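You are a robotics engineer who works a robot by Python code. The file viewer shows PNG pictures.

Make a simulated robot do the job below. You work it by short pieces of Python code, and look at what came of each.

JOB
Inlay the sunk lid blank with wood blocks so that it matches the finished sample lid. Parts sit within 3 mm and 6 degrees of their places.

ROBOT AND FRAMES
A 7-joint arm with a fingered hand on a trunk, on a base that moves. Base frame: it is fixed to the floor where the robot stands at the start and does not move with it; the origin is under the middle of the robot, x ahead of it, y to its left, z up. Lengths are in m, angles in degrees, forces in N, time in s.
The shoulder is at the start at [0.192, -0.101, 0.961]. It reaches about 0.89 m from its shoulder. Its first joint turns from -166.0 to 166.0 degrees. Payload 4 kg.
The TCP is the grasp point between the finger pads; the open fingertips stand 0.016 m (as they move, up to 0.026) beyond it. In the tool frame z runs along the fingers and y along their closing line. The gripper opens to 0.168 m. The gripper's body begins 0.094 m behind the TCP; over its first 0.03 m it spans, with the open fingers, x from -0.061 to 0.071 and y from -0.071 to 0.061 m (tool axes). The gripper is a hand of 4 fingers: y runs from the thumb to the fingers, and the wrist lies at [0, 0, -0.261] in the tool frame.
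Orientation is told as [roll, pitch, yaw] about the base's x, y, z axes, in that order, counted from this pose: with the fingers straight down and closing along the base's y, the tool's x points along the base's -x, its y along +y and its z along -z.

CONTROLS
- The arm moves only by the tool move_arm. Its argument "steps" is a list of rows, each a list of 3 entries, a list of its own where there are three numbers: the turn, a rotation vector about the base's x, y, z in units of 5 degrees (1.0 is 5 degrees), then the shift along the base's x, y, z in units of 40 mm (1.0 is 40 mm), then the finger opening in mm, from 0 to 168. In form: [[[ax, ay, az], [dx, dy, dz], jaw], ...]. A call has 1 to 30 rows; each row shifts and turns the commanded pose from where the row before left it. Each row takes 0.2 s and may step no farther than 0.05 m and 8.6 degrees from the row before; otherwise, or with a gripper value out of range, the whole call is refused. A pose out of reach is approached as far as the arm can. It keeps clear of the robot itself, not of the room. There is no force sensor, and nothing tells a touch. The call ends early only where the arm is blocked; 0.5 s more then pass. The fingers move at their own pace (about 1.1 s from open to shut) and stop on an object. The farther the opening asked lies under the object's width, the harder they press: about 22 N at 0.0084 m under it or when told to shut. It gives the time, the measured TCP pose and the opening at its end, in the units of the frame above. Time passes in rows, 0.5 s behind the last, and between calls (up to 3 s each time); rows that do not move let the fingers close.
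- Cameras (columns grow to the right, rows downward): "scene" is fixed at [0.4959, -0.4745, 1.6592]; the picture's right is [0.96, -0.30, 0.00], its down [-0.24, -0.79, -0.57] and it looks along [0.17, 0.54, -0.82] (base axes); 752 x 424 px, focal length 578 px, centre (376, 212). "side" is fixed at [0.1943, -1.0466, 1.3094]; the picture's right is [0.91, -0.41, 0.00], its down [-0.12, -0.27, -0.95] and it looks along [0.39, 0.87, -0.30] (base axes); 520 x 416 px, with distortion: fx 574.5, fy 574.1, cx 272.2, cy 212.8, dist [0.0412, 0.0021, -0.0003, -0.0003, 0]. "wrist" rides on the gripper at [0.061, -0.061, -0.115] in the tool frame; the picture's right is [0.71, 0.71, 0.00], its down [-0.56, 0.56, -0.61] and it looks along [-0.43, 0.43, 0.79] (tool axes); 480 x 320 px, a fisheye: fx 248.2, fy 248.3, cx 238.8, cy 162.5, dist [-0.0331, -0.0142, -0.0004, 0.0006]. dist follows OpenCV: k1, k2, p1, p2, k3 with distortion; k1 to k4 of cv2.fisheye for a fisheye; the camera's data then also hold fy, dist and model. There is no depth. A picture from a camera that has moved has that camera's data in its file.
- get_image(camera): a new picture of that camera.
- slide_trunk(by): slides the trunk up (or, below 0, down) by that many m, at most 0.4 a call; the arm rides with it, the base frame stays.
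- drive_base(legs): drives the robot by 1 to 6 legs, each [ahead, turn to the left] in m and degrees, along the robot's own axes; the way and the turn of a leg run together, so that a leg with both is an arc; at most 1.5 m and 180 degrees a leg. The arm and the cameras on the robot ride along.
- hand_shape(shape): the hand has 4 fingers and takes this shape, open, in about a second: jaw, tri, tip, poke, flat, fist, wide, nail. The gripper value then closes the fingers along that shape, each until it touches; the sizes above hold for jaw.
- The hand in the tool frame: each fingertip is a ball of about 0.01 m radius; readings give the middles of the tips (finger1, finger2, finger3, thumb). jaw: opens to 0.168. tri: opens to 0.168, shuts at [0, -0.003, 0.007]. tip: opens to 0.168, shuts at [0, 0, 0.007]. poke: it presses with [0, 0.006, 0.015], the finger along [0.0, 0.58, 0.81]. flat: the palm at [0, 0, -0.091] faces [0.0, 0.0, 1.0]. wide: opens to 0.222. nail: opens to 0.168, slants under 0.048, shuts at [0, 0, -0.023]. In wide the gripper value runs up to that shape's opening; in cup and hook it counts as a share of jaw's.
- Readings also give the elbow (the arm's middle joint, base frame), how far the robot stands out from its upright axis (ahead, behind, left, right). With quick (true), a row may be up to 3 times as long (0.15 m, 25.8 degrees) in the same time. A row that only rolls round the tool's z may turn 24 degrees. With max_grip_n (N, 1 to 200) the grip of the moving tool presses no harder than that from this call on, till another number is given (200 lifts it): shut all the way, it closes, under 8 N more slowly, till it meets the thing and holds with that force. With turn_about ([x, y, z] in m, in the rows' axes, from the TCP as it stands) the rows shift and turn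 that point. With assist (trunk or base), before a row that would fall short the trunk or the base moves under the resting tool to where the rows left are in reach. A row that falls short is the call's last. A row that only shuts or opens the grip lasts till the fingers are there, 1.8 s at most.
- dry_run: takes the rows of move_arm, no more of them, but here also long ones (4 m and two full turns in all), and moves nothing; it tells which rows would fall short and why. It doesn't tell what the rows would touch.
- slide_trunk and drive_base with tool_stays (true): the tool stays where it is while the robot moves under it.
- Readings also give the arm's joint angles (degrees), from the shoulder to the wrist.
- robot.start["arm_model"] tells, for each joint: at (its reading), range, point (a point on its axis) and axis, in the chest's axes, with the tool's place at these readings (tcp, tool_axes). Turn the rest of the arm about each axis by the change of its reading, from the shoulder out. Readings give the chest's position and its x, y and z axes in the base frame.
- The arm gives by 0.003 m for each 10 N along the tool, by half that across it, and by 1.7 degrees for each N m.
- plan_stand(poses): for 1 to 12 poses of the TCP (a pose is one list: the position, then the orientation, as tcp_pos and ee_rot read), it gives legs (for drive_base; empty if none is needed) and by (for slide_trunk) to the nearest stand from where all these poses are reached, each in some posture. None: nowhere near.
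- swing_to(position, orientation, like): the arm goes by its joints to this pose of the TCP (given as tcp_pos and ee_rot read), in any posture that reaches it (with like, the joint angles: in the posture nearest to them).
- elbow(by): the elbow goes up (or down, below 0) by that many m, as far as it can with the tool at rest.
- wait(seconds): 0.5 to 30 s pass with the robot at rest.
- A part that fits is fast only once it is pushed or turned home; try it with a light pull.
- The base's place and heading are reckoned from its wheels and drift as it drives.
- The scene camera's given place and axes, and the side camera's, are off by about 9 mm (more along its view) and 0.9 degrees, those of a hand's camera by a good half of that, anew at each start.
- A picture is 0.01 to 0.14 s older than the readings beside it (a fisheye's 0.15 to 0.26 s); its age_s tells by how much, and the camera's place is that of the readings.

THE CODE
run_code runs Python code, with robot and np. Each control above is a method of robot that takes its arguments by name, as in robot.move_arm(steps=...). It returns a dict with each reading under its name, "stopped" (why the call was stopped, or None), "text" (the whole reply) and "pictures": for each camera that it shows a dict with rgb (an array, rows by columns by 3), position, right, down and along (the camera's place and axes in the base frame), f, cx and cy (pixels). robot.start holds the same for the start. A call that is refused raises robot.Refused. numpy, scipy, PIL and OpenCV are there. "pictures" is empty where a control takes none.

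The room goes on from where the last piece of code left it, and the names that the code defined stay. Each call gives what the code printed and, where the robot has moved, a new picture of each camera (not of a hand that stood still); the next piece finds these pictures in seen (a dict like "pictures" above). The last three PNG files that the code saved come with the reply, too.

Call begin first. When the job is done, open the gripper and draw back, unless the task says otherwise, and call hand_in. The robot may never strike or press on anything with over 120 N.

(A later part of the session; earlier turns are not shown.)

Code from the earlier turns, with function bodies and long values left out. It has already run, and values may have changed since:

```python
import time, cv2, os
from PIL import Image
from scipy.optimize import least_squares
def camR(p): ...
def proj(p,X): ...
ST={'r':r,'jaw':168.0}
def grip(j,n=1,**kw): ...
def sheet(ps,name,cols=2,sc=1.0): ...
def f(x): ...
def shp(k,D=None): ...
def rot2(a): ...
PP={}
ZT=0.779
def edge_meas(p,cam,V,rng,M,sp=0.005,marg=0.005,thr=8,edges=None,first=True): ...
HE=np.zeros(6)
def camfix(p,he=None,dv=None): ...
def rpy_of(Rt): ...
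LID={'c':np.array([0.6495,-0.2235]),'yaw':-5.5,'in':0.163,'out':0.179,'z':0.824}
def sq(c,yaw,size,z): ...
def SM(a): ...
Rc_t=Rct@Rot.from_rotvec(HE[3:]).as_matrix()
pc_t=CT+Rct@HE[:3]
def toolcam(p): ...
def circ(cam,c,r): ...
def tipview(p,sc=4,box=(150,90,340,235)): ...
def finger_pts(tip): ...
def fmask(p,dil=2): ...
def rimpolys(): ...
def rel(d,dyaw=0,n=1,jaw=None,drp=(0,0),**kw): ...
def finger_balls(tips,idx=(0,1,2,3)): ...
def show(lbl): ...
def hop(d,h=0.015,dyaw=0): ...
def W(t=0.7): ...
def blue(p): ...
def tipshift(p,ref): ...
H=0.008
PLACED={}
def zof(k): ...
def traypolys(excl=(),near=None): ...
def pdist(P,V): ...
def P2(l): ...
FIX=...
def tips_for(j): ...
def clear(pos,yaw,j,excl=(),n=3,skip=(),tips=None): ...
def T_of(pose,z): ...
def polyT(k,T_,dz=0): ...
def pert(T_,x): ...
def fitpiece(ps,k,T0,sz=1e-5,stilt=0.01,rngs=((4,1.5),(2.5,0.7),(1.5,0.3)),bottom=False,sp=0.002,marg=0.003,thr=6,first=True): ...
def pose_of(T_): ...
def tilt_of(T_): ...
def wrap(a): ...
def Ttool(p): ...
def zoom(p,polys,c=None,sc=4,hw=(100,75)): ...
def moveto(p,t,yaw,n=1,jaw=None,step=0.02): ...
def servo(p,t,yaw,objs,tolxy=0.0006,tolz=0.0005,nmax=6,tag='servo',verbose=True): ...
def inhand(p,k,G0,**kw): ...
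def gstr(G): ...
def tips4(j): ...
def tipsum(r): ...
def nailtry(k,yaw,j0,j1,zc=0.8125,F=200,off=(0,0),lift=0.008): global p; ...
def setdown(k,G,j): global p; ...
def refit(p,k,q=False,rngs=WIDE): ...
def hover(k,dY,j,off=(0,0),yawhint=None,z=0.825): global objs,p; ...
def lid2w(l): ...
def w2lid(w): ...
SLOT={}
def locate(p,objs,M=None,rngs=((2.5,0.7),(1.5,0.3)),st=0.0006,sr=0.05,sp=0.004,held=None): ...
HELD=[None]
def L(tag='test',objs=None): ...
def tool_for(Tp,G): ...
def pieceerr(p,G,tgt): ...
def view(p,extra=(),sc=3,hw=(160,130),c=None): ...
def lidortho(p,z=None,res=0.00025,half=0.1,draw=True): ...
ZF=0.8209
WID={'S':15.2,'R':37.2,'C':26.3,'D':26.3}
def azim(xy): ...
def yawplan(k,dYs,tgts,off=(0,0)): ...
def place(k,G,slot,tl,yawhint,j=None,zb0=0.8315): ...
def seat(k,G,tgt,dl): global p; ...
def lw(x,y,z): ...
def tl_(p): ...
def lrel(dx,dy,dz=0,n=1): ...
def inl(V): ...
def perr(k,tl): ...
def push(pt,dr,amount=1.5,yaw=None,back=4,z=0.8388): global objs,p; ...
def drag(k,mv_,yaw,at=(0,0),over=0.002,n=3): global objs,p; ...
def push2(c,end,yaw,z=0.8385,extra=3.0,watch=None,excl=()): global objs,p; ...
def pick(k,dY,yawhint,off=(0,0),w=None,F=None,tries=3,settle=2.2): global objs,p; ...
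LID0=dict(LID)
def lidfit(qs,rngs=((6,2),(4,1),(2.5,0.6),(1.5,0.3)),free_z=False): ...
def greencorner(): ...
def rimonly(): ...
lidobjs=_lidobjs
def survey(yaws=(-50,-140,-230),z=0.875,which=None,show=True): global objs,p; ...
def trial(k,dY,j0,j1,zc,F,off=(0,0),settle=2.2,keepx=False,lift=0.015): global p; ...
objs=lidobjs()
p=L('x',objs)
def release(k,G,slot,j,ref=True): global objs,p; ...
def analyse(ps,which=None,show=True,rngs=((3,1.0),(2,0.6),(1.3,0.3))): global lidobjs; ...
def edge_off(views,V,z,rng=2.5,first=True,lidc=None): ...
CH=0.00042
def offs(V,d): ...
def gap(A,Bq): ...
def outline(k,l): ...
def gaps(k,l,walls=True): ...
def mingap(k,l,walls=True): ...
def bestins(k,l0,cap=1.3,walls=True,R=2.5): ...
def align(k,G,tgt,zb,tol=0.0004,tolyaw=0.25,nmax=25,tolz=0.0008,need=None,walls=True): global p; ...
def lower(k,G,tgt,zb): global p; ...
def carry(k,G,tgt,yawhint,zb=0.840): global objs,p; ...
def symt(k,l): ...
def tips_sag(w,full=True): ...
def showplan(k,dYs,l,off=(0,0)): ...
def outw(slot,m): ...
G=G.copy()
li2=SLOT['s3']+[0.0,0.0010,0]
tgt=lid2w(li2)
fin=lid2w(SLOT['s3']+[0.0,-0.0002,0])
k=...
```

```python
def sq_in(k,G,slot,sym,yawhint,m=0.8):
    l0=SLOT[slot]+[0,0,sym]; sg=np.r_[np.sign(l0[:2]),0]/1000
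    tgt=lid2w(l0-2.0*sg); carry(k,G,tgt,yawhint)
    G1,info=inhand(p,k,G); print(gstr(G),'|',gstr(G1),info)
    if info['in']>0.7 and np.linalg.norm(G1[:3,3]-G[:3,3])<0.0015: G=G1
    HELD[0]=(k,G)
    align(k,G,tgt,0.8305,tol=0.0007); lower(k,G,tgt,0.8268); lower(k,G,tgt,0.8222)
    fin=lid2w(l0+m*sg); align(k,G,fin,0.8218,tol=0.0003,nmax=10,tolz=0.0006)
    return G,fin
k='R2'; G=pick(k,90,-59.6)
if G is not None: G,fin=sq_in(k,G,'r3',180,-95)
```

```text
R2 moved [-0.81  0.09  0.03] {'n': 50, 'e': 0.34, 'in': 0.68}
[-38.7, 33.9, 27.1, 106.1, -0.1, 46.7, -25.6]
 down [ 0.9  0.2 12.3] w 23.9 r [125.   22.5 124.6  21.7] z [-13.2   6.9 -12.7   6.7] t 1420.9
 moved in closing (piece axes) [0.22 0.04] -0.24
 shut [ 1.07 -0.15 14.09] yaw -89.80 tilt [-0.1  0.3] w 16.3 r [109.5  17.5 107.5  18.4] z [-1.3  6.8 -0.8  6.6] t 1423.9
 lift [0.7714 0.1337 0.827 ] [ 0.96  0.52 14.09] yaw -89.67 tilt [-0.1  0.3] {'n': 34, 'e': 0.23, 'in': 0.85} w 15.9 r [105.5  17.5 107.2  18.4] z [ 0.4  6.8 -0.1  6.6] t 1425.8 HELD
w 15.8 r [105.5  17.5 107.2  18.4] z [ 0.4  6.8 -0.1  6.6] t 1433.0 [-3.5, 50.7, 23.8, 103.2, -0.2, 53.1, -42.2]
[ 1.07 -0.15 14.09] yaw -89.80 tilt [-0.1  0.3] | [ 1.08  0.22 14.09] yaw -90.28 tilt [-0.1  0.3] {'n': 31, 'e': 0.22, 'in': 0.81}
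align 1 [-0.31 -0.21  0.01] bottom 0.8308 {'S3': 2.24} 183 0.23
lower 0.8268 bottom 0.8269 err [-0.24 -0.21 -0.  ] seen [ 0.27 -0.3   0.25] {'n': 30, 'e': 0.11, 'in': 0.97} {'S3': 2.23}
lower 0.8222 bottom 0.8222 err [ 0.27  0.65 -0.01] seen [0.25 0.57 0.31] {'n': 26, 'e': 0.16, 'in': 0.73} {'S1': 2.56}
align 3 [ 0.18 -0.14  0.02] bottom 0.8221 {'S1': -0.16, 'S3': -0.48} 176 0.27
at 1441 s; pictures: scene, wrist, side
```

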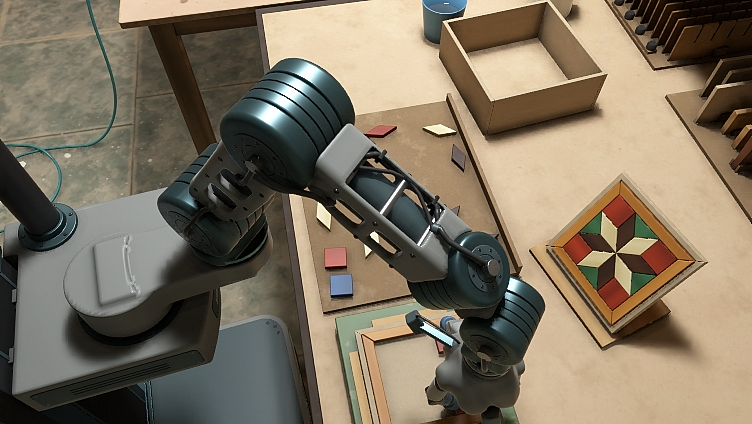

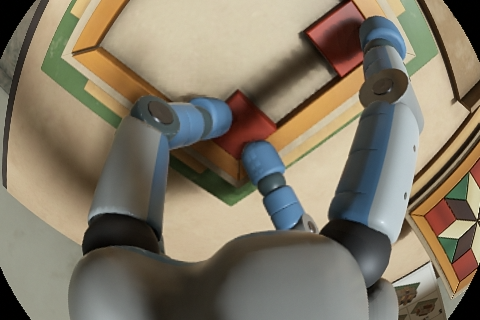

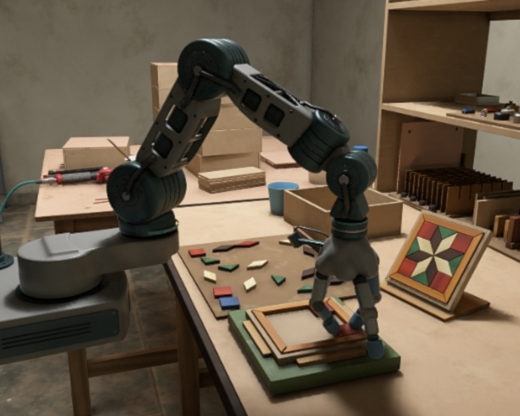

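```python
lower(k,G,fin,0.8212); release(k,G,'r3',27); ps=survey()
```

```text
lower 0.8212 bottom 0.8212 err [-1.03  0.18  0.06] seen [-1.75  0.08 -0.14] {'n': 30, 'e': 0.2, 'in': 0.77} {'S1': 1.04, 'S3': -0.18}
 open w 26.3 r [124.8  21.2 124.   22.8] z [-12.5   5.7 -12.3   6.4] t 1444.5
R2 moved [-0.71 -0.06 -0.33] {'n': 46, 'e': 0.1, 'in': 0.89}
R2 r3 off nominal [-0.93 -0.74] -0.26
lid [ 0.6475 -0.226 ] -4.88 from start [-1.9 -3.4] 0.54 res 0.31 [[0.7, -1.3, -0.3], [2.4, -0.0, -0.2], [-3.0, 1.3, -0.2]]
S2 s1 off [0.59 0.46] 0.05 dz 0.1 [-0.1  0.5] {'n': 434, 'e': 0.15, 'in': 0.94}
S1 s0 off [ 0.26 -0.23] 0.0 dz 0.0 [-0.2 -0.2] {'n': 309, 'e': 0.14, 'in': 0.9}
S4 s2 off [-0.15  0.8 ] -0.13 dz -0.3 [ 5.  -0.4] {'n': 365, 'e': 0.22, 'in': 0.77}
R3 r0 off [-0.26  0.35] 0.21 dz -0.9 [1.9 0.7] {'n': 158, 'e': 0.38, 'in': 0.67}
S3 s3 off [ 0.64 -0.31] -0.12 dz 0.1 [0.6 0.9] {'n': 369, 'e': 0.18, 'in': 0.92}
R2 r3 off [-1.07 -1.46] 0.4 dz -0.1 [0.3 1.8] {'n': 176, 'e': 0.17, 'in': 0.92}
at 1457 s; pictures: scene, wrist, side, s.png
```

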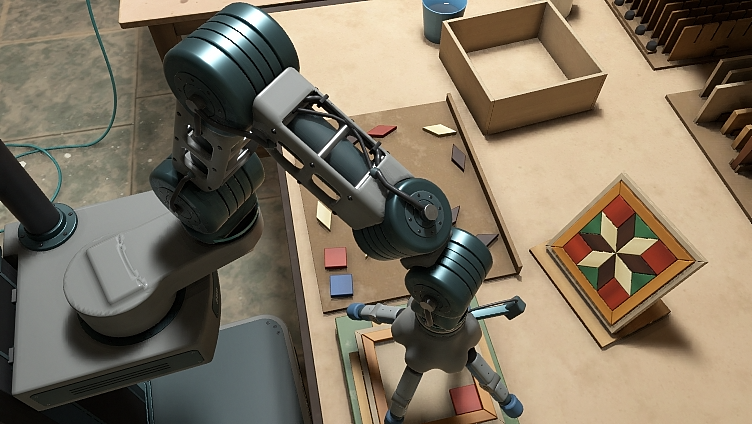

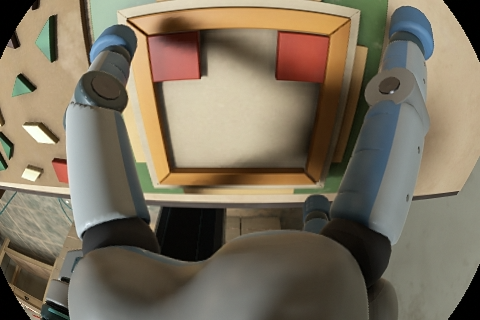

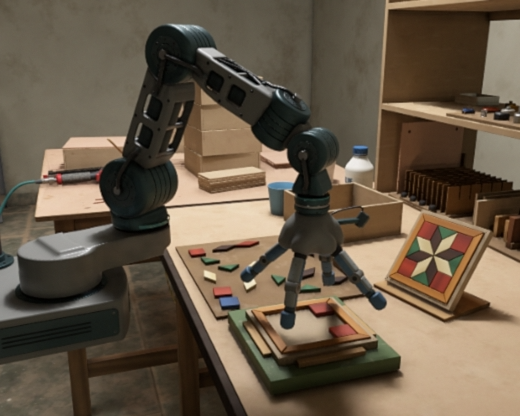

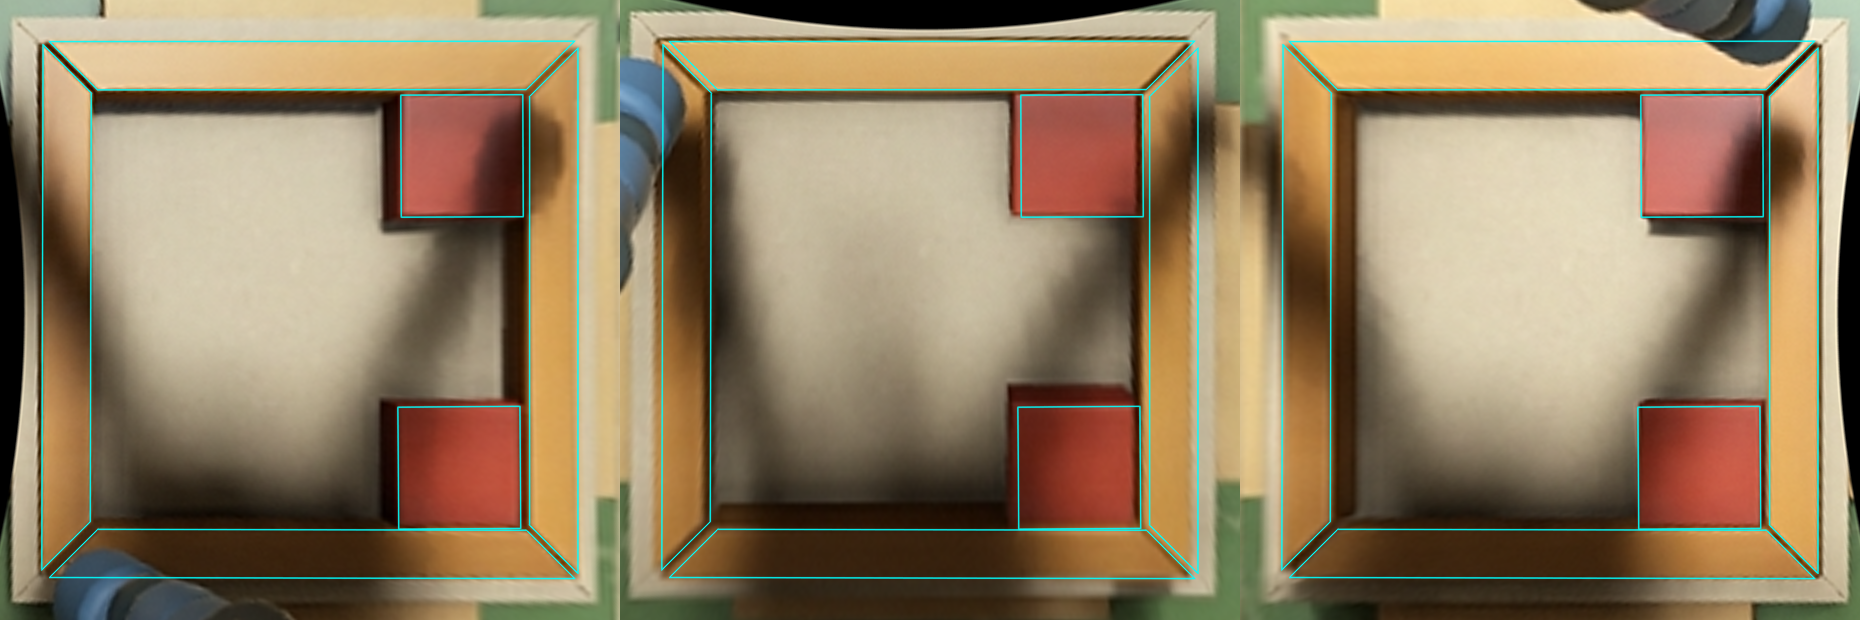

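```python
def locate1(p,objs,M,rngs,st,sr,sp,dv):
    n=0;e_=9;inl=0
    for rng,fs in rngs:
        cam=camfix(p,HE,dv); X=[];U=[];Nn=[]
        for V in objs:
            ed=None
            if isinstance(V,tuple): V=np.array(V[1:]); ed=[0]
            for e,t,u,nn,g in edge_meas(p,cam,V,rng,M,sp=sp,edges=ed): X.append(V[e]*(1-t)+V[(e+1)%len(V)]*t);U.append(u);Nn.append(nn)
        if len(X)<5: return dv,0,9,0
        X,U,Nn=map(np.array,(X,U,Nn))
        raw=lambda d:((proj(camfix(p,HE,d),X)-U)*Nn).sum(1)
        def f(d):
            res=raw(d); res=np.sign(res)*fs*np.sqrt(np.log1p((res/fs)**2))/0.6
            return np.r_[res,d[:3]/st,d[3:]/np.radians(sr)]
        so=least_squares(f,dv,x_scale=0.001,max_nfev=15); dv=so.x; r_=np.abs(raw(dv)); n=len(X); e_=np.median(r_); inl=np.exp(-(r_/0.5)**2).sum()
    return dv,n,e_,inl
def locate(p,objs,M=None,rngs=((2.5,0.7),(1.5,0.3)),st=0.0006,sr=0.05,sp=0.004,held=None,multi=None):
    M=fmask(p) if M is None else M; p['M']=M
    if held is not None:
        kk,G=held; q=toolcam(p); pts=np.vstack([np.linspace(V[i],V[(i+1)%len(V)],8) for V in (polyT(kk,G),polyT(kk,G,-H)) for i in range(len(V))])
        Mh=np.zeros_like(M); cv2.fillConvexPoly(Mh,cv2.convexHull(np.round(proj(q,pts)).astype(np.int32)),1); M=M*(1-cv2.dilate(Mh,np.ones((5,5),np.uint8)))
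    res=[locate1(p,objs,M,rngs,st,sr,sp,np.zeros(6))]
    if multi or (multi is None and (res[0][2]>0.26 or np.linalg.norm(res[0][0][:3])>0.0022)):
        for a in range(0,360,60): res.append(locate1(p,objs,M,rngs,st,sr,sp,np.r_[0.002*np.cos(np.radians(a)),0.002*np.sin(np.radians(a)),0,0,0,0]))
    dv,p['nloc'],p['eloc'],p['inl']=max(res,key=lambda r:r[3])
    p['dv']=dv; cam=camfix(p,HE,dv); p['C']=cam
    Rt=camR(cam)@Rc_t.T; p['Rt']=Rt; p['t']=cam['position']-Rt@pc_t
    return p
import time; t0=time.time()
for q in ps:
    locate(q,lidobjs(['R2','S3']),st=0.0015,multi=True); print(np.round(q['dv'][:3]*1000,1),np.round(np.degrees(q['dv'][3:]),2),q['nloc'],round(q['eloc'],2),round(q['inl']))
print(time.time()-t0)
```

```text
[ 0.5 -1.2 -0.4] [-0.01 -0.02 -0.  ] 357 0.17 264
[ 2.6 -0.  -0.6] [-0.02 -0.02 -0.01] 339 0.18 264
[ 1.6  0.8 -0.5] [ 0.01 -0.02  0.01] 350 0.17 254
2.9637651443481445
at 1457 s; pictures: none, as the robot has not moved
```

```python
def lidfit2(qs,objf,rngs=((2,0.5),(1.5,0.3))):
    loc={kk:w2lid(PP[kk]) for kk in PLACED}; st=0.0012; dvs=np.array([q['dv'][:3] for q in qs])
    for rng,fs in rngs:
        ob=[]
        for j,q in enumerate(qs):
            M=q['M']; cam=camfix(q,HE,np.r_[dvs[j],0,0,0]); X=[];U=[];Nn=[]
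            for V in objf():
                ed=None
                if isinstance(V,tuple): V=np.array(V[1:]); ed=[0]
                for e,t,u,n,g in edge_meas(q,cam,V,rng,M,sp=0.004,edges=ed): X.append(V[e]*(1-t)+V[(e+1)%len(V)]*t);U.append(u);Nn.append(n)
            ob.append((q,*map(np.array,(X,U,Nn))))
        def f(x):
            out=[]
            for j,(q,X,U,Nn) in enumerate(ob):
                Y=X.copy(); Y[:,:2]=(X[:,:2]-LID['c'])@rot2(x[2]*1000).T+LID['c']+x[:2]
                res=((proj(camfix(q,HE,np.r_[x[3+3*j:6+3*j],0,0,0]),Y)-U)*Nn).sum(1); out.append(np.sign(res)*fs*np.sqrt(np.log1p((res/fs)**2))/0.6)
            return np.r_[np.concatenate(out),x[3:]/st]
        so=least_squares(f,np.r_[0,0,0,dvs.ravel()],x_scale=0.001,max_nfev=40); x=so.x; dvs=x[3:].reshape(-1,3)
        LID['c']=LID['c']+x[:2]; LID['yaw']+=x[2]*1000
        for kk in loc: PP[kk]=lid2w(loc[kk])
    for q,d in zip(qs,dvs): q['dv']=np.r_[d,0,0,0]
    FIX.update({'jig':(sq(LID['c'],LID['yaw'],0.24,0),0.815),'cleat':(sq(LID['c'],LID['yaw'],0.206,0),0.821),'lid':(sq(LID['c'],LID['yaw'],0.179,0),0.829)})
    print('lid',LID['c'],round(LID['yaw'],2),'from start',np.round((LID['c']-LID0['c'])*1000,1),round(LID['yaw']-LID0['yaw'],2),np.round(dvs*1000,1).tolist())
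def reloc(q,objs,rngs=((1.5,0.3),(1.3,0.3))):
    dv,q['nloc'],q['eloc'],q['inl']=locate1(q,objs,q['M'],rngs,0.0015,0.15,0.003,q['dv']); q['dv']=dv; cam=camfix(q,HE,dv); q['C']=cam
    Rt=camR(cam)@Rc_t.T; q['Rt']=Rt; q['t']=cam['position']-Rt@pc_t
def analyse(ps,which=None,show=True,rngs=((2.5,0.8),(1.8,0.5),(1.3,0.3))):
    ks=list(PLACED); base=lambda: lidobjs(ks[-1:])
    for q in ps: locate(q,base(),st=0.0015,multi=True)
    lidfit2(ps,base)
    for q in ps: reloc(q,base())
    for kk in (which or ks): Tk,info=fitpiece(ps,kk,T_of(PP[kk],ZF+H),rngs=rngs); PP[kk]=pose_of(Tk)
    # re-tie the frame to the rim
    for q in ps: reloc(q,lidobjs())
    X=[];R_=[]
    V=sq(LID['c'],LID['yaw'],LID['out'],LID['z'])
    for q in ps:
        for e,t,u,n,g in edge_meas(q,q['C'],V,1.5,q['M'],sp=0.003): X.append((q,V[e]*(1-t)+V[(e+1)%4]*t,u,n))
    def f(x):
        out=[]
        for q in ps:
            Y=np.array([a[1] for a in X if a[0] is q]); U=np.array([a[2] for a in X if a[0] is q]); Nn=np.array([a[3] for a in X if a[0] is q])
            if len(Y)==0: continue
            Y[:,:2]=(Y[:,:2]-LID['c'])@rot2(x[2]*1000).T+LID['c']+x[:2]; out.append(((proj(q['C'],Y)-U)*Nn).sum(1))
        return np.concatenate(out)
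    x=least_squares(f,np.zeros(3),x_scale=0.001,loss='cauchy',f_scale=0.3).x; LID['c']=LID['c']+x[:2]; LID['yaw']+=x[2]*1000; print('rim tie',np.round(x*1000,2),[round(q['eloc'],2) for q in ps])
    for kk in (which or ks):
        Tk,info=fitpiece(ps,kk,T_of(PP[kk],ZF+H),rngs=((1.3,0.3),)); PP[kk]=pose_of(Tk)
        T6,info=fitpiece(ps,kk,T_of(PP[kk],ZF+H),sz=0.003,stilt=5,rngs=((2,0.5),(1.3,0.3)))
        e=w2lid(PP[kk])-SLOT[PLACED[kk]]; print(kk,PLACED[kk],'off',np.round(e[:2]*1000,2),round((e[2]+45)%90-45,2),'dz',round((T6[2,3]-ZF-H)*1000,1),tilt_of(T6),info)
    if show: sheet([lidortho(q,res=0.0003,half=0.093) for q in ps[:3]],'s.png',min(3,len(ps)))
analyse(ps)
```

```text
lid [ 0.6458 -0.2258] -4.87 from start [-3.5 -3.3] 0.55 [[-1.0, -1.1, -0.5], [1.0, 0.1, -0.5], [0.1, 1.0, -0.5]]
rim tie [0.02 0.03 0.01] [np.float64(0.17), np.float64(0.17), np.float64(0.18)]
S2 s1 off [0.49 0.4 ] 0.02 dz 0.1 [-0.1  0.3] {'n': 442, 'e': 0.13, 'in': 0.94}
S1 s0 off [ 0.25 -0.22] -0.03 dz 0.0 [-0.9 -0. ] {'n': 444, 'e': 0.13, 'in': 0.96}
S4 s2 off [-0.21  0.88] -0.11 dz -0.1 [ 3.  -0.3] {'n': 426, 'e': 0.14, 'in': 0.86}
R3 r0 off [-0.16  0.25] -0.18 dz -0.9 [1.8 1.4] {'n': 175, 'e': 0.32, 'in': 0.68}
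S3 s3 off [ 0.56 -0.28] -0.18 dz -0.0 [0.3 1. ] {'n': 371, 'e': 0.17, 'in': 0.95}
R2 r3 off [-1.12 -1.45] 0.21 dz -0.1 [0.5 1.8] {'n': 191, 'e': 0.15, 'in': 0.95}
at 1457 s; pictures: s.png
```

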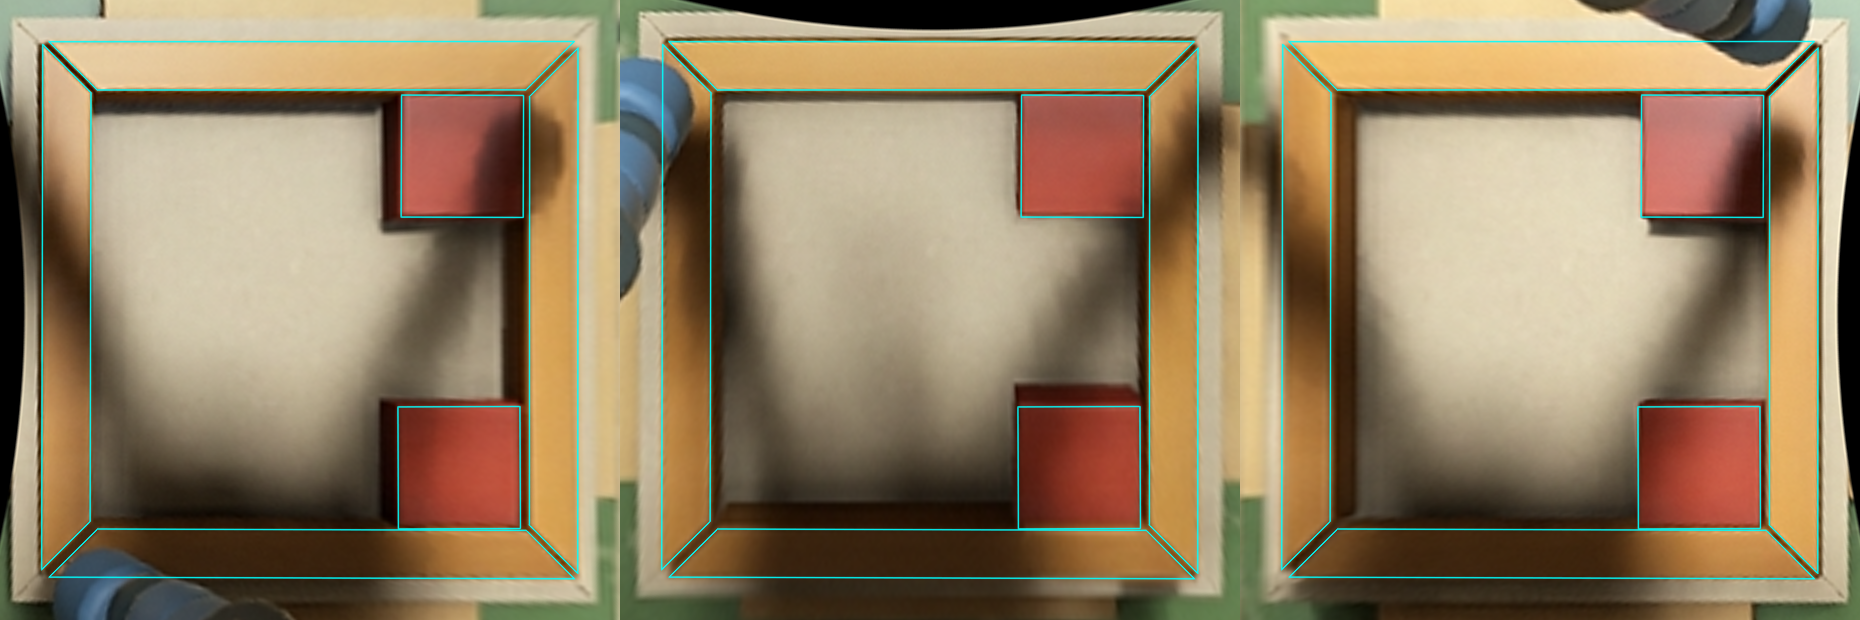

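```python
k='R4'; G=pick(k,270,-193.5)
if G is not None: G,fin=sq_in(k,G,'r2',270,-185,m=0.9)
```

```text
R4 moved [ 0.21 -0.02  0.29] {'n': 56, 'e': 0.1, 'in': 0.96}
[-56.9, 84.5, 4.0, 139.5, 0.3, 36.8, 75.8]
 down [-0.2  0.2 12.4] w 24.1 r [124.   20.6 123.5  21.1] z [-12.8   5.9 -13.4   6.9] t 1469.9
 moved in closing (piece axes) [ 0.12 -0.01] 0.05
 shut [-0.43 -0.11 14.44] yaw 89.77 tilt [0.4 0. ] w 13.9 r [107.4  18.4 106.6  18.2] z [-0.3  7.3  0.1  6.9] t 1472.9
 lift [0.5723 0.0197 0.8254] [-0.16  0.18 14.44] yaw 90.01 tilt [0.4 0. ] {'n': 33, 'e': 0.1, 'in': 1.0} w 13.2 r [107.4  18.4 106.6  18.2] z [-0.3  8.3  0.1  6.9] t 1474.9 HELD
w 13.2 r [107.4  18.4 106.6  18.2] z [-0.3  8.3  0.1  6.9] t 1481.0 [-22.4, 82.6, 20.9, 104.8, 0.2, 54.6, 34.9]
[-0.43 -0.11 14.44] yaw 89.77 tilt [0.4 0. ] | [ 0.04 -2.77 14.45] yaw 90.29 tilt [0.4 0. ] {'n': 28, 'e': 0.05, 'in': 1.0}
align 3 [ 0.01  0.7  -0.1 ] bottom 0.8307 {'S4': 2.91} 194 0.27
lower 0.8268 bottom 0.827 err [-0.88 -0.38 -0.07] seen [-0.5  -0.7  -0.52] {'n': 32, 'e': 0.12, 'in': 0.91} {'S4': 2.02, 'S3': 2.32}
lower 0.8222 bottom 0.8216 err [ 0.11 -0.46 -0.11] seen [ 0.42 -0.74 -0.48] {'n': 28, 'e': 0.12, 'in': 0.89} {'S3': 2.26}
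align 2 [-0.15  0.21  0.05] bottom 0.8221 {'S4': -0.19, 'S3': -0.03} 192 0.28
at 1490 s; pictures: scene, wrist, side
```

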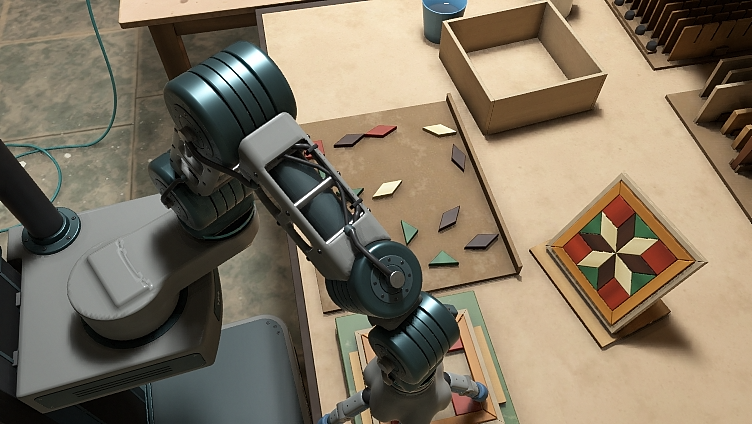

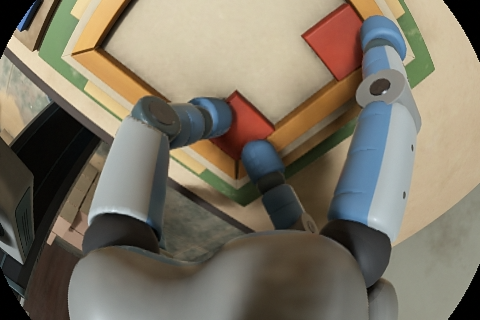

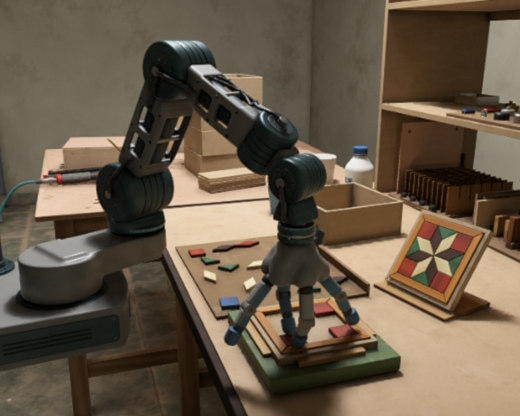

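```python
release(k,G,'r2',26)
k='R1'; G=pick(k,0,-94.5)
if G is not None: G,fin=sq_in(k,G,'r1',180,-185,m=0.9)
```

```text
open w 25.7 r [123.9  23.2 124.   23.4] z [-11.7   7.8 -12.5   6.7] t 1492.7
R4 moved [ 0.21  1.2  -0.5 ] {'n': 40, 'e': 0.12, 'in': 0.75}
R4 r2 off nominal [-0.95  0.53] -0.45
R1 moved [-0.57 -0.29 -1.39] {'n': 44, 'e': 0.13, 'in': 0.86}
[-74.5, 54.3, 14.4, 125.4, 0.0, 40.0, 25.0]
 down [ 0.3 -0.4 13.5] w 24.0 r [124.4  21.3 123.5  20.6] z [-11.6   7.2 -11.9   5.7] t 1514.2
 moved in closing (piece axes) [-0.8   1.14] -0.54
 shut [ 1.12  2.37 14.28] yaw -179.07 tilt [-0.2 -0.4] w 19.5 r [106.6  20.4 107.2  16.5] z [ 0.1  5.7 -0.3  7.9] t 1517.2
 lift [0.593  0.2673 0.8251] [ 2.33  2.11 14.28] yaw -173.48 tilt [-0.1 -0.4] {'n': 23, 'e': 0.53, 'in': 0.57} w 18.9 r [106.6  20.9 107.2  15.5] z [ 0.1  6.6 -0.3  6. ] t 1519.2 no
R1 moved [-0.28 -1.16  0.42] {'n': 52, 'e': 0.17, 'in': 0.77}
 down [ 0.1  1.2 12.4] w 25.4 r [123.8  21.1 123.8  21.1] z [-11.7   6.6 -13.6   6.4] t 1530.5
 moved in closing (piece axes) [-0.5   0.27] -0.99
 shut [-1.13  0.55 14.59] yaw -178.89 tilt [-0.3 -0.1] w 15.3 r [114.6  17.4 106.4  17.9] z [-4.1  7.4 -0.5  7.3] t 1533.4
 lift [0.5962 0.2705 0.8265] [-1.4   1.61 14.59] yaw 177.94 tilt [-0.3 -0.1] {'n': 26, 'e': 0.62, 'in': 0.46} w 15.1 r [114.6  18.6 106.4  17.9] z [-4.1  6.6 -0.5  7.3] t 1535.5 no
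R1 moved [ 0.54 -0.67 -0.4 ] {'n': 48, 'e': 0.15, 'in': 1.0}
 down [ 0.7 -0.7 13. ] w 24.6 r [123.9  20.9 124.   21.7] z [-13.3   6.6 -13.5   6.6] t 1543.2
 moved in closing (piece axes) [1.35 0.16] -0.56
 shut [ 0.99  1.95 13.34] yaw -179.49 tilt [-0.3 -0.5] w 20.1 r [107.2  20.  106.5  18. ] z [-0.5  5.8  0.   6.8] t 1546.1
 lift [0.5968 0.2684 0.8248] [ 0.64  2.76 13.34] yaw 178.22 tilt [-0.3 -0.5] {'n': 28, 'e': 0.36, 'in': 0.64} w 19.3 r [107.2  21.  106.5  16. ] z [-0.5  6.1  0.   6.3] t 1548.2 HELD
w 19.3 r [107.2  21.  106.5  16. ] z [-0.5  6.1  0.   6.3] t 1556.0 [-33.7, 86.0, 14.9, 116.1, -0.2, 49.3, 41.9]
[ 0.99  1.95 13.34] yaw -179.49 tilt [-0.3 -0.5] | [ 1.14  2.66 13.34] yaw -179.86 tilt [-0.3 -0.5] {'n': 33, 'e': 0.07, 'in': 0.94}
align 11 [ 0.21 -0.63  0.24] bottom 0.83 {'S4': 2.84} 142 0.24
lower 0.8268 bottom 0.8268 err [-0.15 -0.64  0.23] seen [-0.25 -0.69  0.16] {'n': 33, 'e': 0.15, 'in': 0.97} {'S4': 2.48}
lower 0.8222 bottom 0.8229 err [-0.82 -0.43  0.24] seen [-0.93 -0.5   0.31] {'n': 23, 'e': 0.09, 'in': 0.96} {'S4': 1.8}
align 9 [0.03 0.36 0.06] bottom 0.8225 {'S2': -0.28, 'S4': -0.2} 152 0.18
at 1585 s; pictures: scene, wrist, side
```

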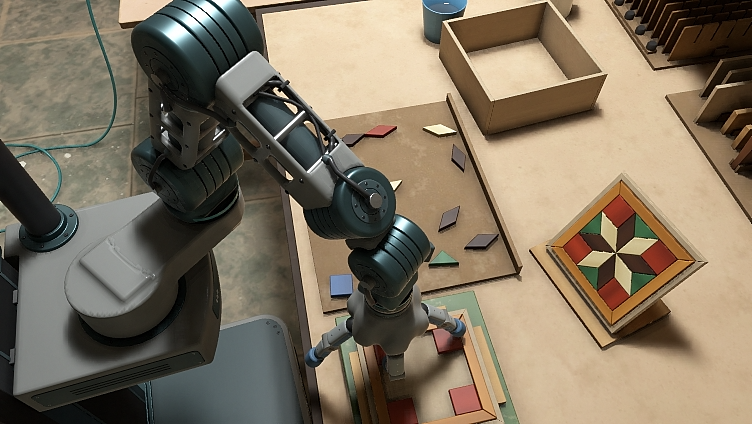

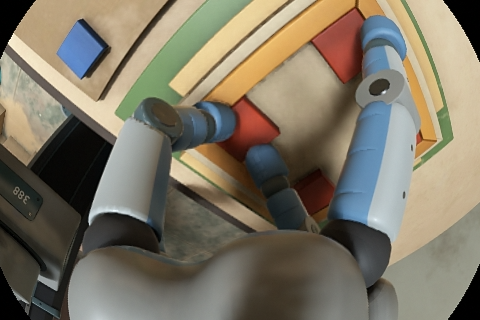

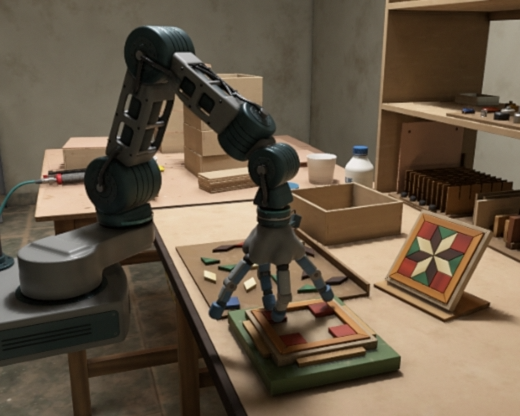

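```python
release(k,G,'r1',27); ps=survey()
```

```text
open w 26.9 r [123.7  22.9 124.   22.6] z [-12.7   7.4 -13.6   7. ] t 1587.2
R1 moved [ 0.26 -0.5  -0.79] {'n': 50, 'e': 0.24, 'in': 0.64}
R1 r1 off nominal [-0.57  0.78] -0.74
lid [ 0.6454 -0.2252] -4.83 from start [-4.  -2.6] 0.6 [[-0.3, 0.5, 0.1], [-1.1, -0.0, -0.7], [1.4, -0.5, -0.2]]
rim tie [ 0.01  0.03 -0.02] [np.float64(0.19), np.float64(0.16), np.float64(0.14)]
S2 s1 off [0.38 0.35] 0.05 dz 0.1 [-0.1  0.6] {'n': 435, 'e': 0.12, 'in': 0.94}
S1 s0 off [ 0.23 -0.26] 0.02 dz 0.0 [-0.3  0. ] {'n': 456, 'e': 0.11, 'in': 0.97}
S4 s2 off [-0.22  0.8 ] -0.09 dz 0.0 [ 0.5 -0.1] {'n': 418, 'e': 0.12, 'in': 0.95}
R3 r0 off [-0.27  0.25] -0.11 dz -0.0 [0.3 3.5] {'n': 184, 'e': 0.32, 'in': 0.75}
S3 s3 off [ 0.56 -0.42] -0.07 dz 0.1 [0.3 0.9] {'n': 358, 'e': 0.22, 'in': 0.89}
R2 r3 off [-1.05 -1.07] 0.54 dz -0.5 [0.9 1.5] {'n': 183, 'e': 0.2, 'in': 0.95}
R4 r2 off [-0.61  0.4 ] -1.01 dz 0.9 [3.8 1.6] {'n': 172, 'e': 0.39, 'in': 0.69}
R1 r1 off [-0.47  1.17] -0.18 dz 0.3 [ 1.5 -1.8] {'n': 177, 'e': 0.26, 'in': 0.75}
at 1600 s; pictures: scene, wrist, side, s.png
```

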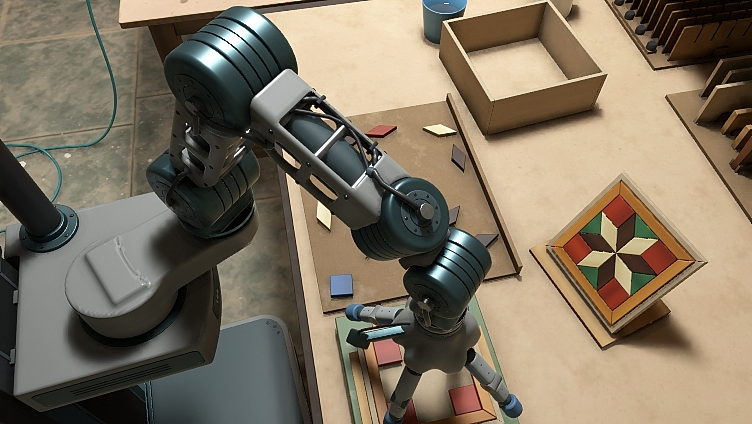

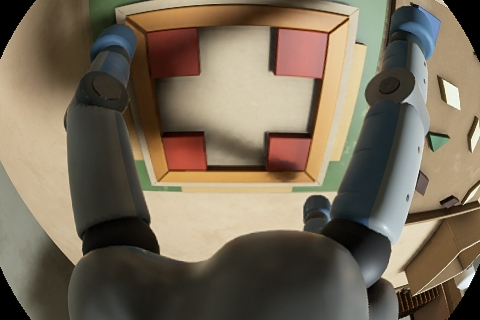

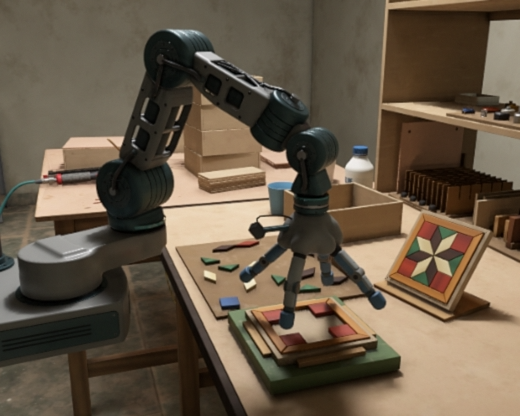

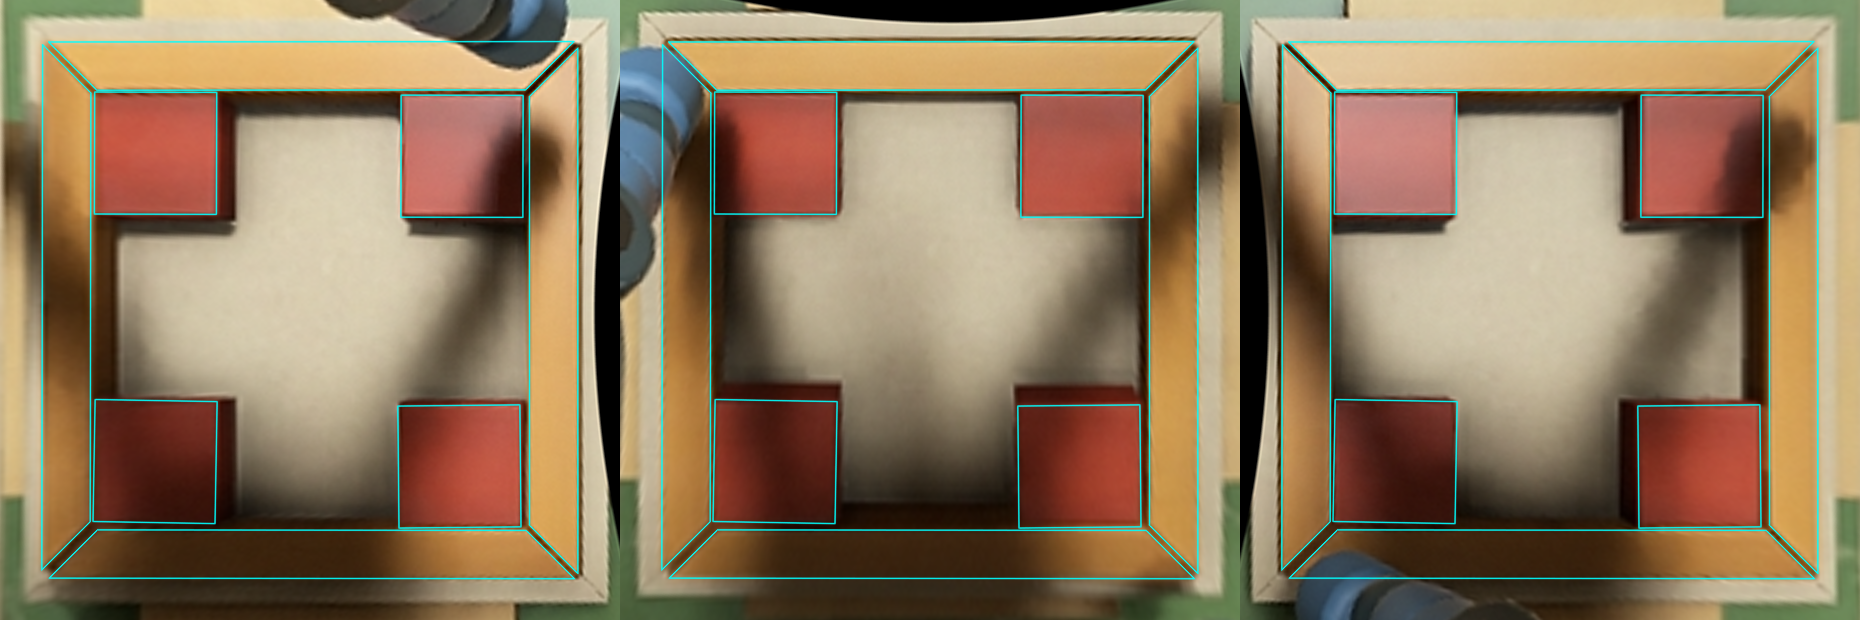

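```python
def pick(k,dY,yawhint,off=(0,0),w=None,F=None,tries=3,settle=2.2):
    global p,objs
    w=w or WID[k[0]]; j0=max(6,w-13); F=F or (200 if k[0]=='S' else 4)
    HELD[0]=None; hover(k,dY,w+8,off,yawhint)
    for i in range(tries):
        dYu=dY+360*round((ST['yaw']-PP[k][2]-dY)/360)
        ok,G0=trial(k,dYu,j0,0,0.811,F,off,settle,keepx=(k[0]=='S'))
        if ok: return G0
        rel([0,0,ZT+G0[2,3]+0.0008-p['t'][2]],n=3); W(); grip(w-8,max_grip_n=200); W(); rel([0,0,0.008],n=2)
        grip(w+8,max_grip_n=200); W(); p=L('x',objs); refit(p,k)
    return None
print(shp('G1')*1000, outline('G1',np.zeros(3))*1000, shp('R1')*1000, shp('D1')*1000, CH)
for i in range(4):
    l=bestins('G1',SLOT['g%d'%i]); print(i,np.round((l-SLOT['g%d'%i])*1000,2),gaps('G1',l),gaps('G1',SLOT['g%d'%i]))
WID['G']=25.5
for k in ('G1','G2','G3','G4'):
    print(k); showplan(k,[0,180],SLOT['g0'],off=(0,0.0041))
```

```text
[[ 24.4528  -8.1509]
 [  0.      16.3019]
 [-24.4528  -8.1509]] [[ 25.4668  -8.5709]
 [  0.      16.8959]
 [-25.4668  -8.5709]] [[ 18.3031  18.3031]
 [-18.3031  18.3031]
 [-18.3031 -18.3031]
 [ 18.3031 -18.3031]] [[ 33.7044   0.    ]
 [  0.      13.9608]
 [-33.7044   0.    ]
 [  0.     -13.9608]] 0.00042
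0 [-0.38  0.    0.  ] {'S1': 1.32, 'R3': 1.89, 'R2': 2.57} {'S1': 0.94, 'R3': 1.89, 'R2': 2.61}
1 [ 0.   -0.25  0.  ] {'S2': 1.3, 'R3': 1.44, 'R1': 2.1} {'S2': 1.05, 'R3': 1.45, 'R1': 2.1}
2 [0.5  0.38 0.  ] {'S4': 1.4, 'R4': 1.34, 'R1': 2.53} {'S4': 0.9, 'R4': 0.96, 'R1': 2.91}
3 [-0.5   0.25  0.  ] {'S3': 1.36, 'R2': 1.3, 'R4': 2.12} {'S3': 1.11, 'R2': 0.8, 'R4': 2.62}
G1
[180.0, -44.2, -94.9, 131.0, (2.8, 'C2'), 85.1]
G2
[0.0, -187.6, -274.9, 33.0, (12.6, 'C2'), 85.1]
[180.0, -7.6, -94.9, 94.0, (12.6, 'C2'), 85.1]
G3
[0.0, -96.9, -274.9, 33.0, (2.8, 'C2'), 85.1]
G4
[180.0, -193.9, -94.9, 90.0, (3.2, 'rail'), 85.1]
at 1600 s; pictures: none, as the robot has not moved
```

```python
k='G2'
for s in ('g0','g1','g2','g3'): print(s); showplan(k,[0,180],SLOT[s],off=(0,0.0041))
G=pick(k,0,-187.6,off=(0,0.0041),tries=1); print(G is not None)
```

```text
g0
[0.0, -187.6, -274.9, 33.0, (12.6, 'C2'), 85.1]
[180.0, -7.6, -94.9, 94.0, (12.6, 'C2'), 85.1]
g1
[0.0, -187.6, -184.9, 70.0, (12.6, 'C2'), 175.1]
[180.0, -7.6, -4.9, 42.0, (12.6, 'C2'), 175.1]
g2
[0.0, -187.6, -94.9, 70.0, (12.6, 'C2'), 265.1]
g3
[180.0, -7.6, -184.9, 94.0, (12.6, 'C2'), 355.1]
G2 moved [-0.02 -0.12  1.57] {'n': 35, 'e': 0.12, 'in': 0.94}
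[-64.5, 67.0, 12.2, 128.2, -0.3, 39.5, 95.4]
 down [-0.8 -3.1 13.2] w 12.0 r [124.4  15.  123.7  16. ] z [-12.5   6.7 -13.    6.7] t 1615.4
 moved in closing (piece axes) [-0.58 -0.37] 0.08
 shut [-0.45 -3.39 14.57] yaw 179.94 tilt [ 0.2 -0.2] w 4.1 r [113.2  12.9 107.4  12.3] z [-3.5  7.6  0.   6.4] t 1618.4
 lift [0.6325 0.1399 0.826 ] [-0.07 -3.76 14.58] yaw -179.55 tilt [ 0.2 -0.2] {'n': 17, 'e': 0.14, 'in': 1.0} w 3.3 r [113.2  12.  107.4  12.3] z [-3.5  8.1  0.   6.4] t 1620.3 HELD
True
at 1620 s; pictures: scene, wrist, side
```

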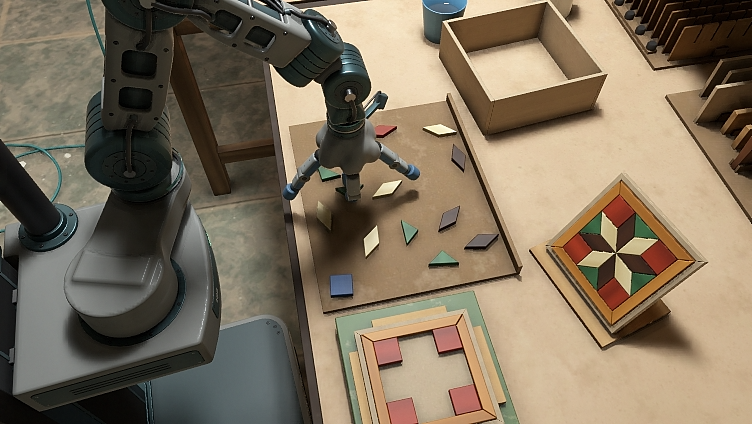

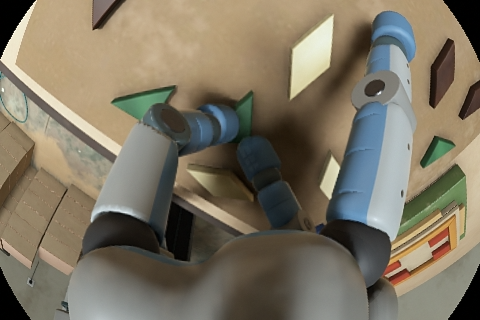

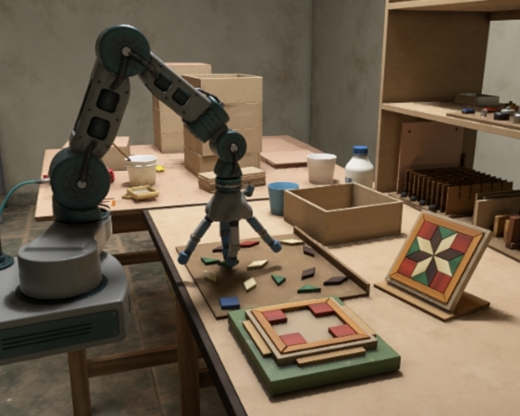

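```python
r=W(3); p=L('x',objs); G1,info=inhand(p,k,G); print(gstr(G1),info,tipsum(r))
if info['in']>0.6 and np.linalg.norm(G1[:3,3]-G[:3,3])<0.002:
    l0=SLOT['g1'].copy(); li=l0+[0,-0.002,0]; li[0]=bestins(k,li,cap=3)[0]; print(li,gaps(k,li)); tgt=lid2w(li)
    carry(k,G,tgt,-184.9); G2_,info=inhand(p,k,G); print(gstr(G2_),info)
    zoom(p,'z.png',[k],[Ttool(p)@G2_]) if False else None
```

```text
[-0.02 -3.91 14.58] yaw -179.27 tilt [ 0.2 -0.2] {'n': 17, 'e': 0.11, 'in': 1.0} w 3.3 r [113.2  12.  107.4  12.3] z [-3.5  8.1  0.   6.4] t 1623.3
[ -0.0004   0.0539 180.    ] {'R3': 1.82, 'R1': 1.73}
w 3.3 r [113.2  12.  107.4  12.3] z [-3.5  8.1  0.   6.4] t 1629.5 [-32.1, 77.8, 18.4, 110.3, 0.7, 51.2, 48.7]
[ 0.32 -4.04 14.57] yaw -179.61 tilt [ 0.2 -0.2] {'n': 17, 'e': 0.11, 'in': 1.0}
at 1630 s; pictures: scene, wrist, side
```

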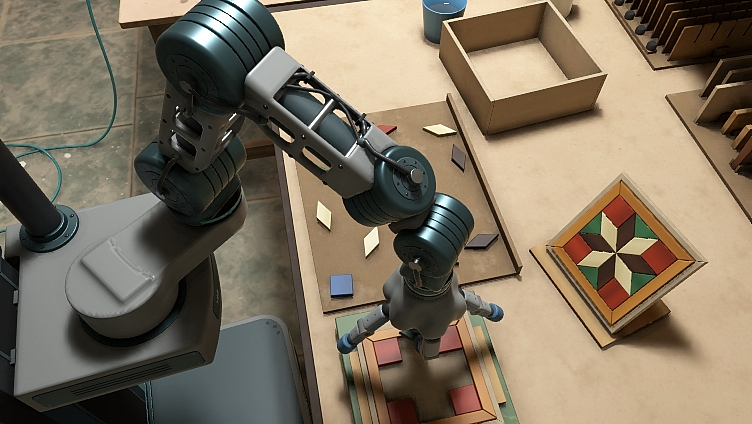

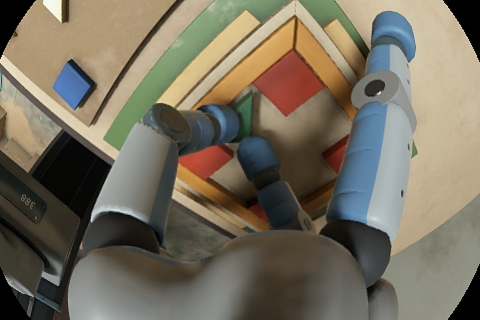

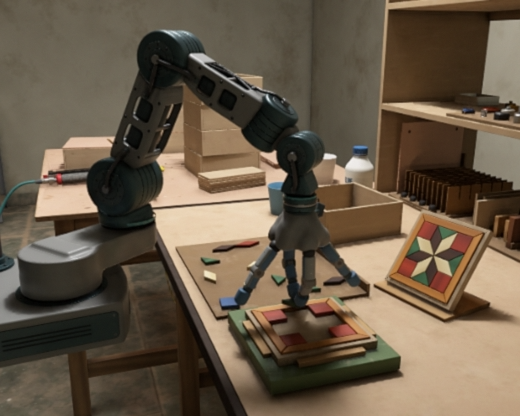

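```python
G=G1; HELD[0]=(k,G)
align(k,G,tgt,0.8308,tol=0.0005); lower(k,G,tgt,0.8268); G3_=lower(k,G,tgt,0.8225)
Image.fromarray(view(p,[polyT(k,Ttool(p)@G)],sc=5,hw=(100,80))).save('z.png')
```

```text
align 2 [ 0.05  0.23 -0.13] bottom 0.8305 {'S2': 2.76, 'R3': 1.75, 'R1': 1.8} 242 0.25
lower 0.8268 bottom 0.8268 err [-0.1  -0.51 -0.2 ] seen [ 0.07 -0.46 -0.17] {'n': 17, 'e': 0.15, 'in': 1.0} {'R3': 1.88, 'R1': 1.66}
lower 0.8225 bottom 0.8218 err [-0.72 -0.45 -0.21] seen [-0.82 -0.78  0.69] {'n': 17, 'e': 0.09, 'in': 0.88} {'R3': 2.5, 'R1': 1.05}
at 1635 s; pictures: scene, wrist, side, z.png
```

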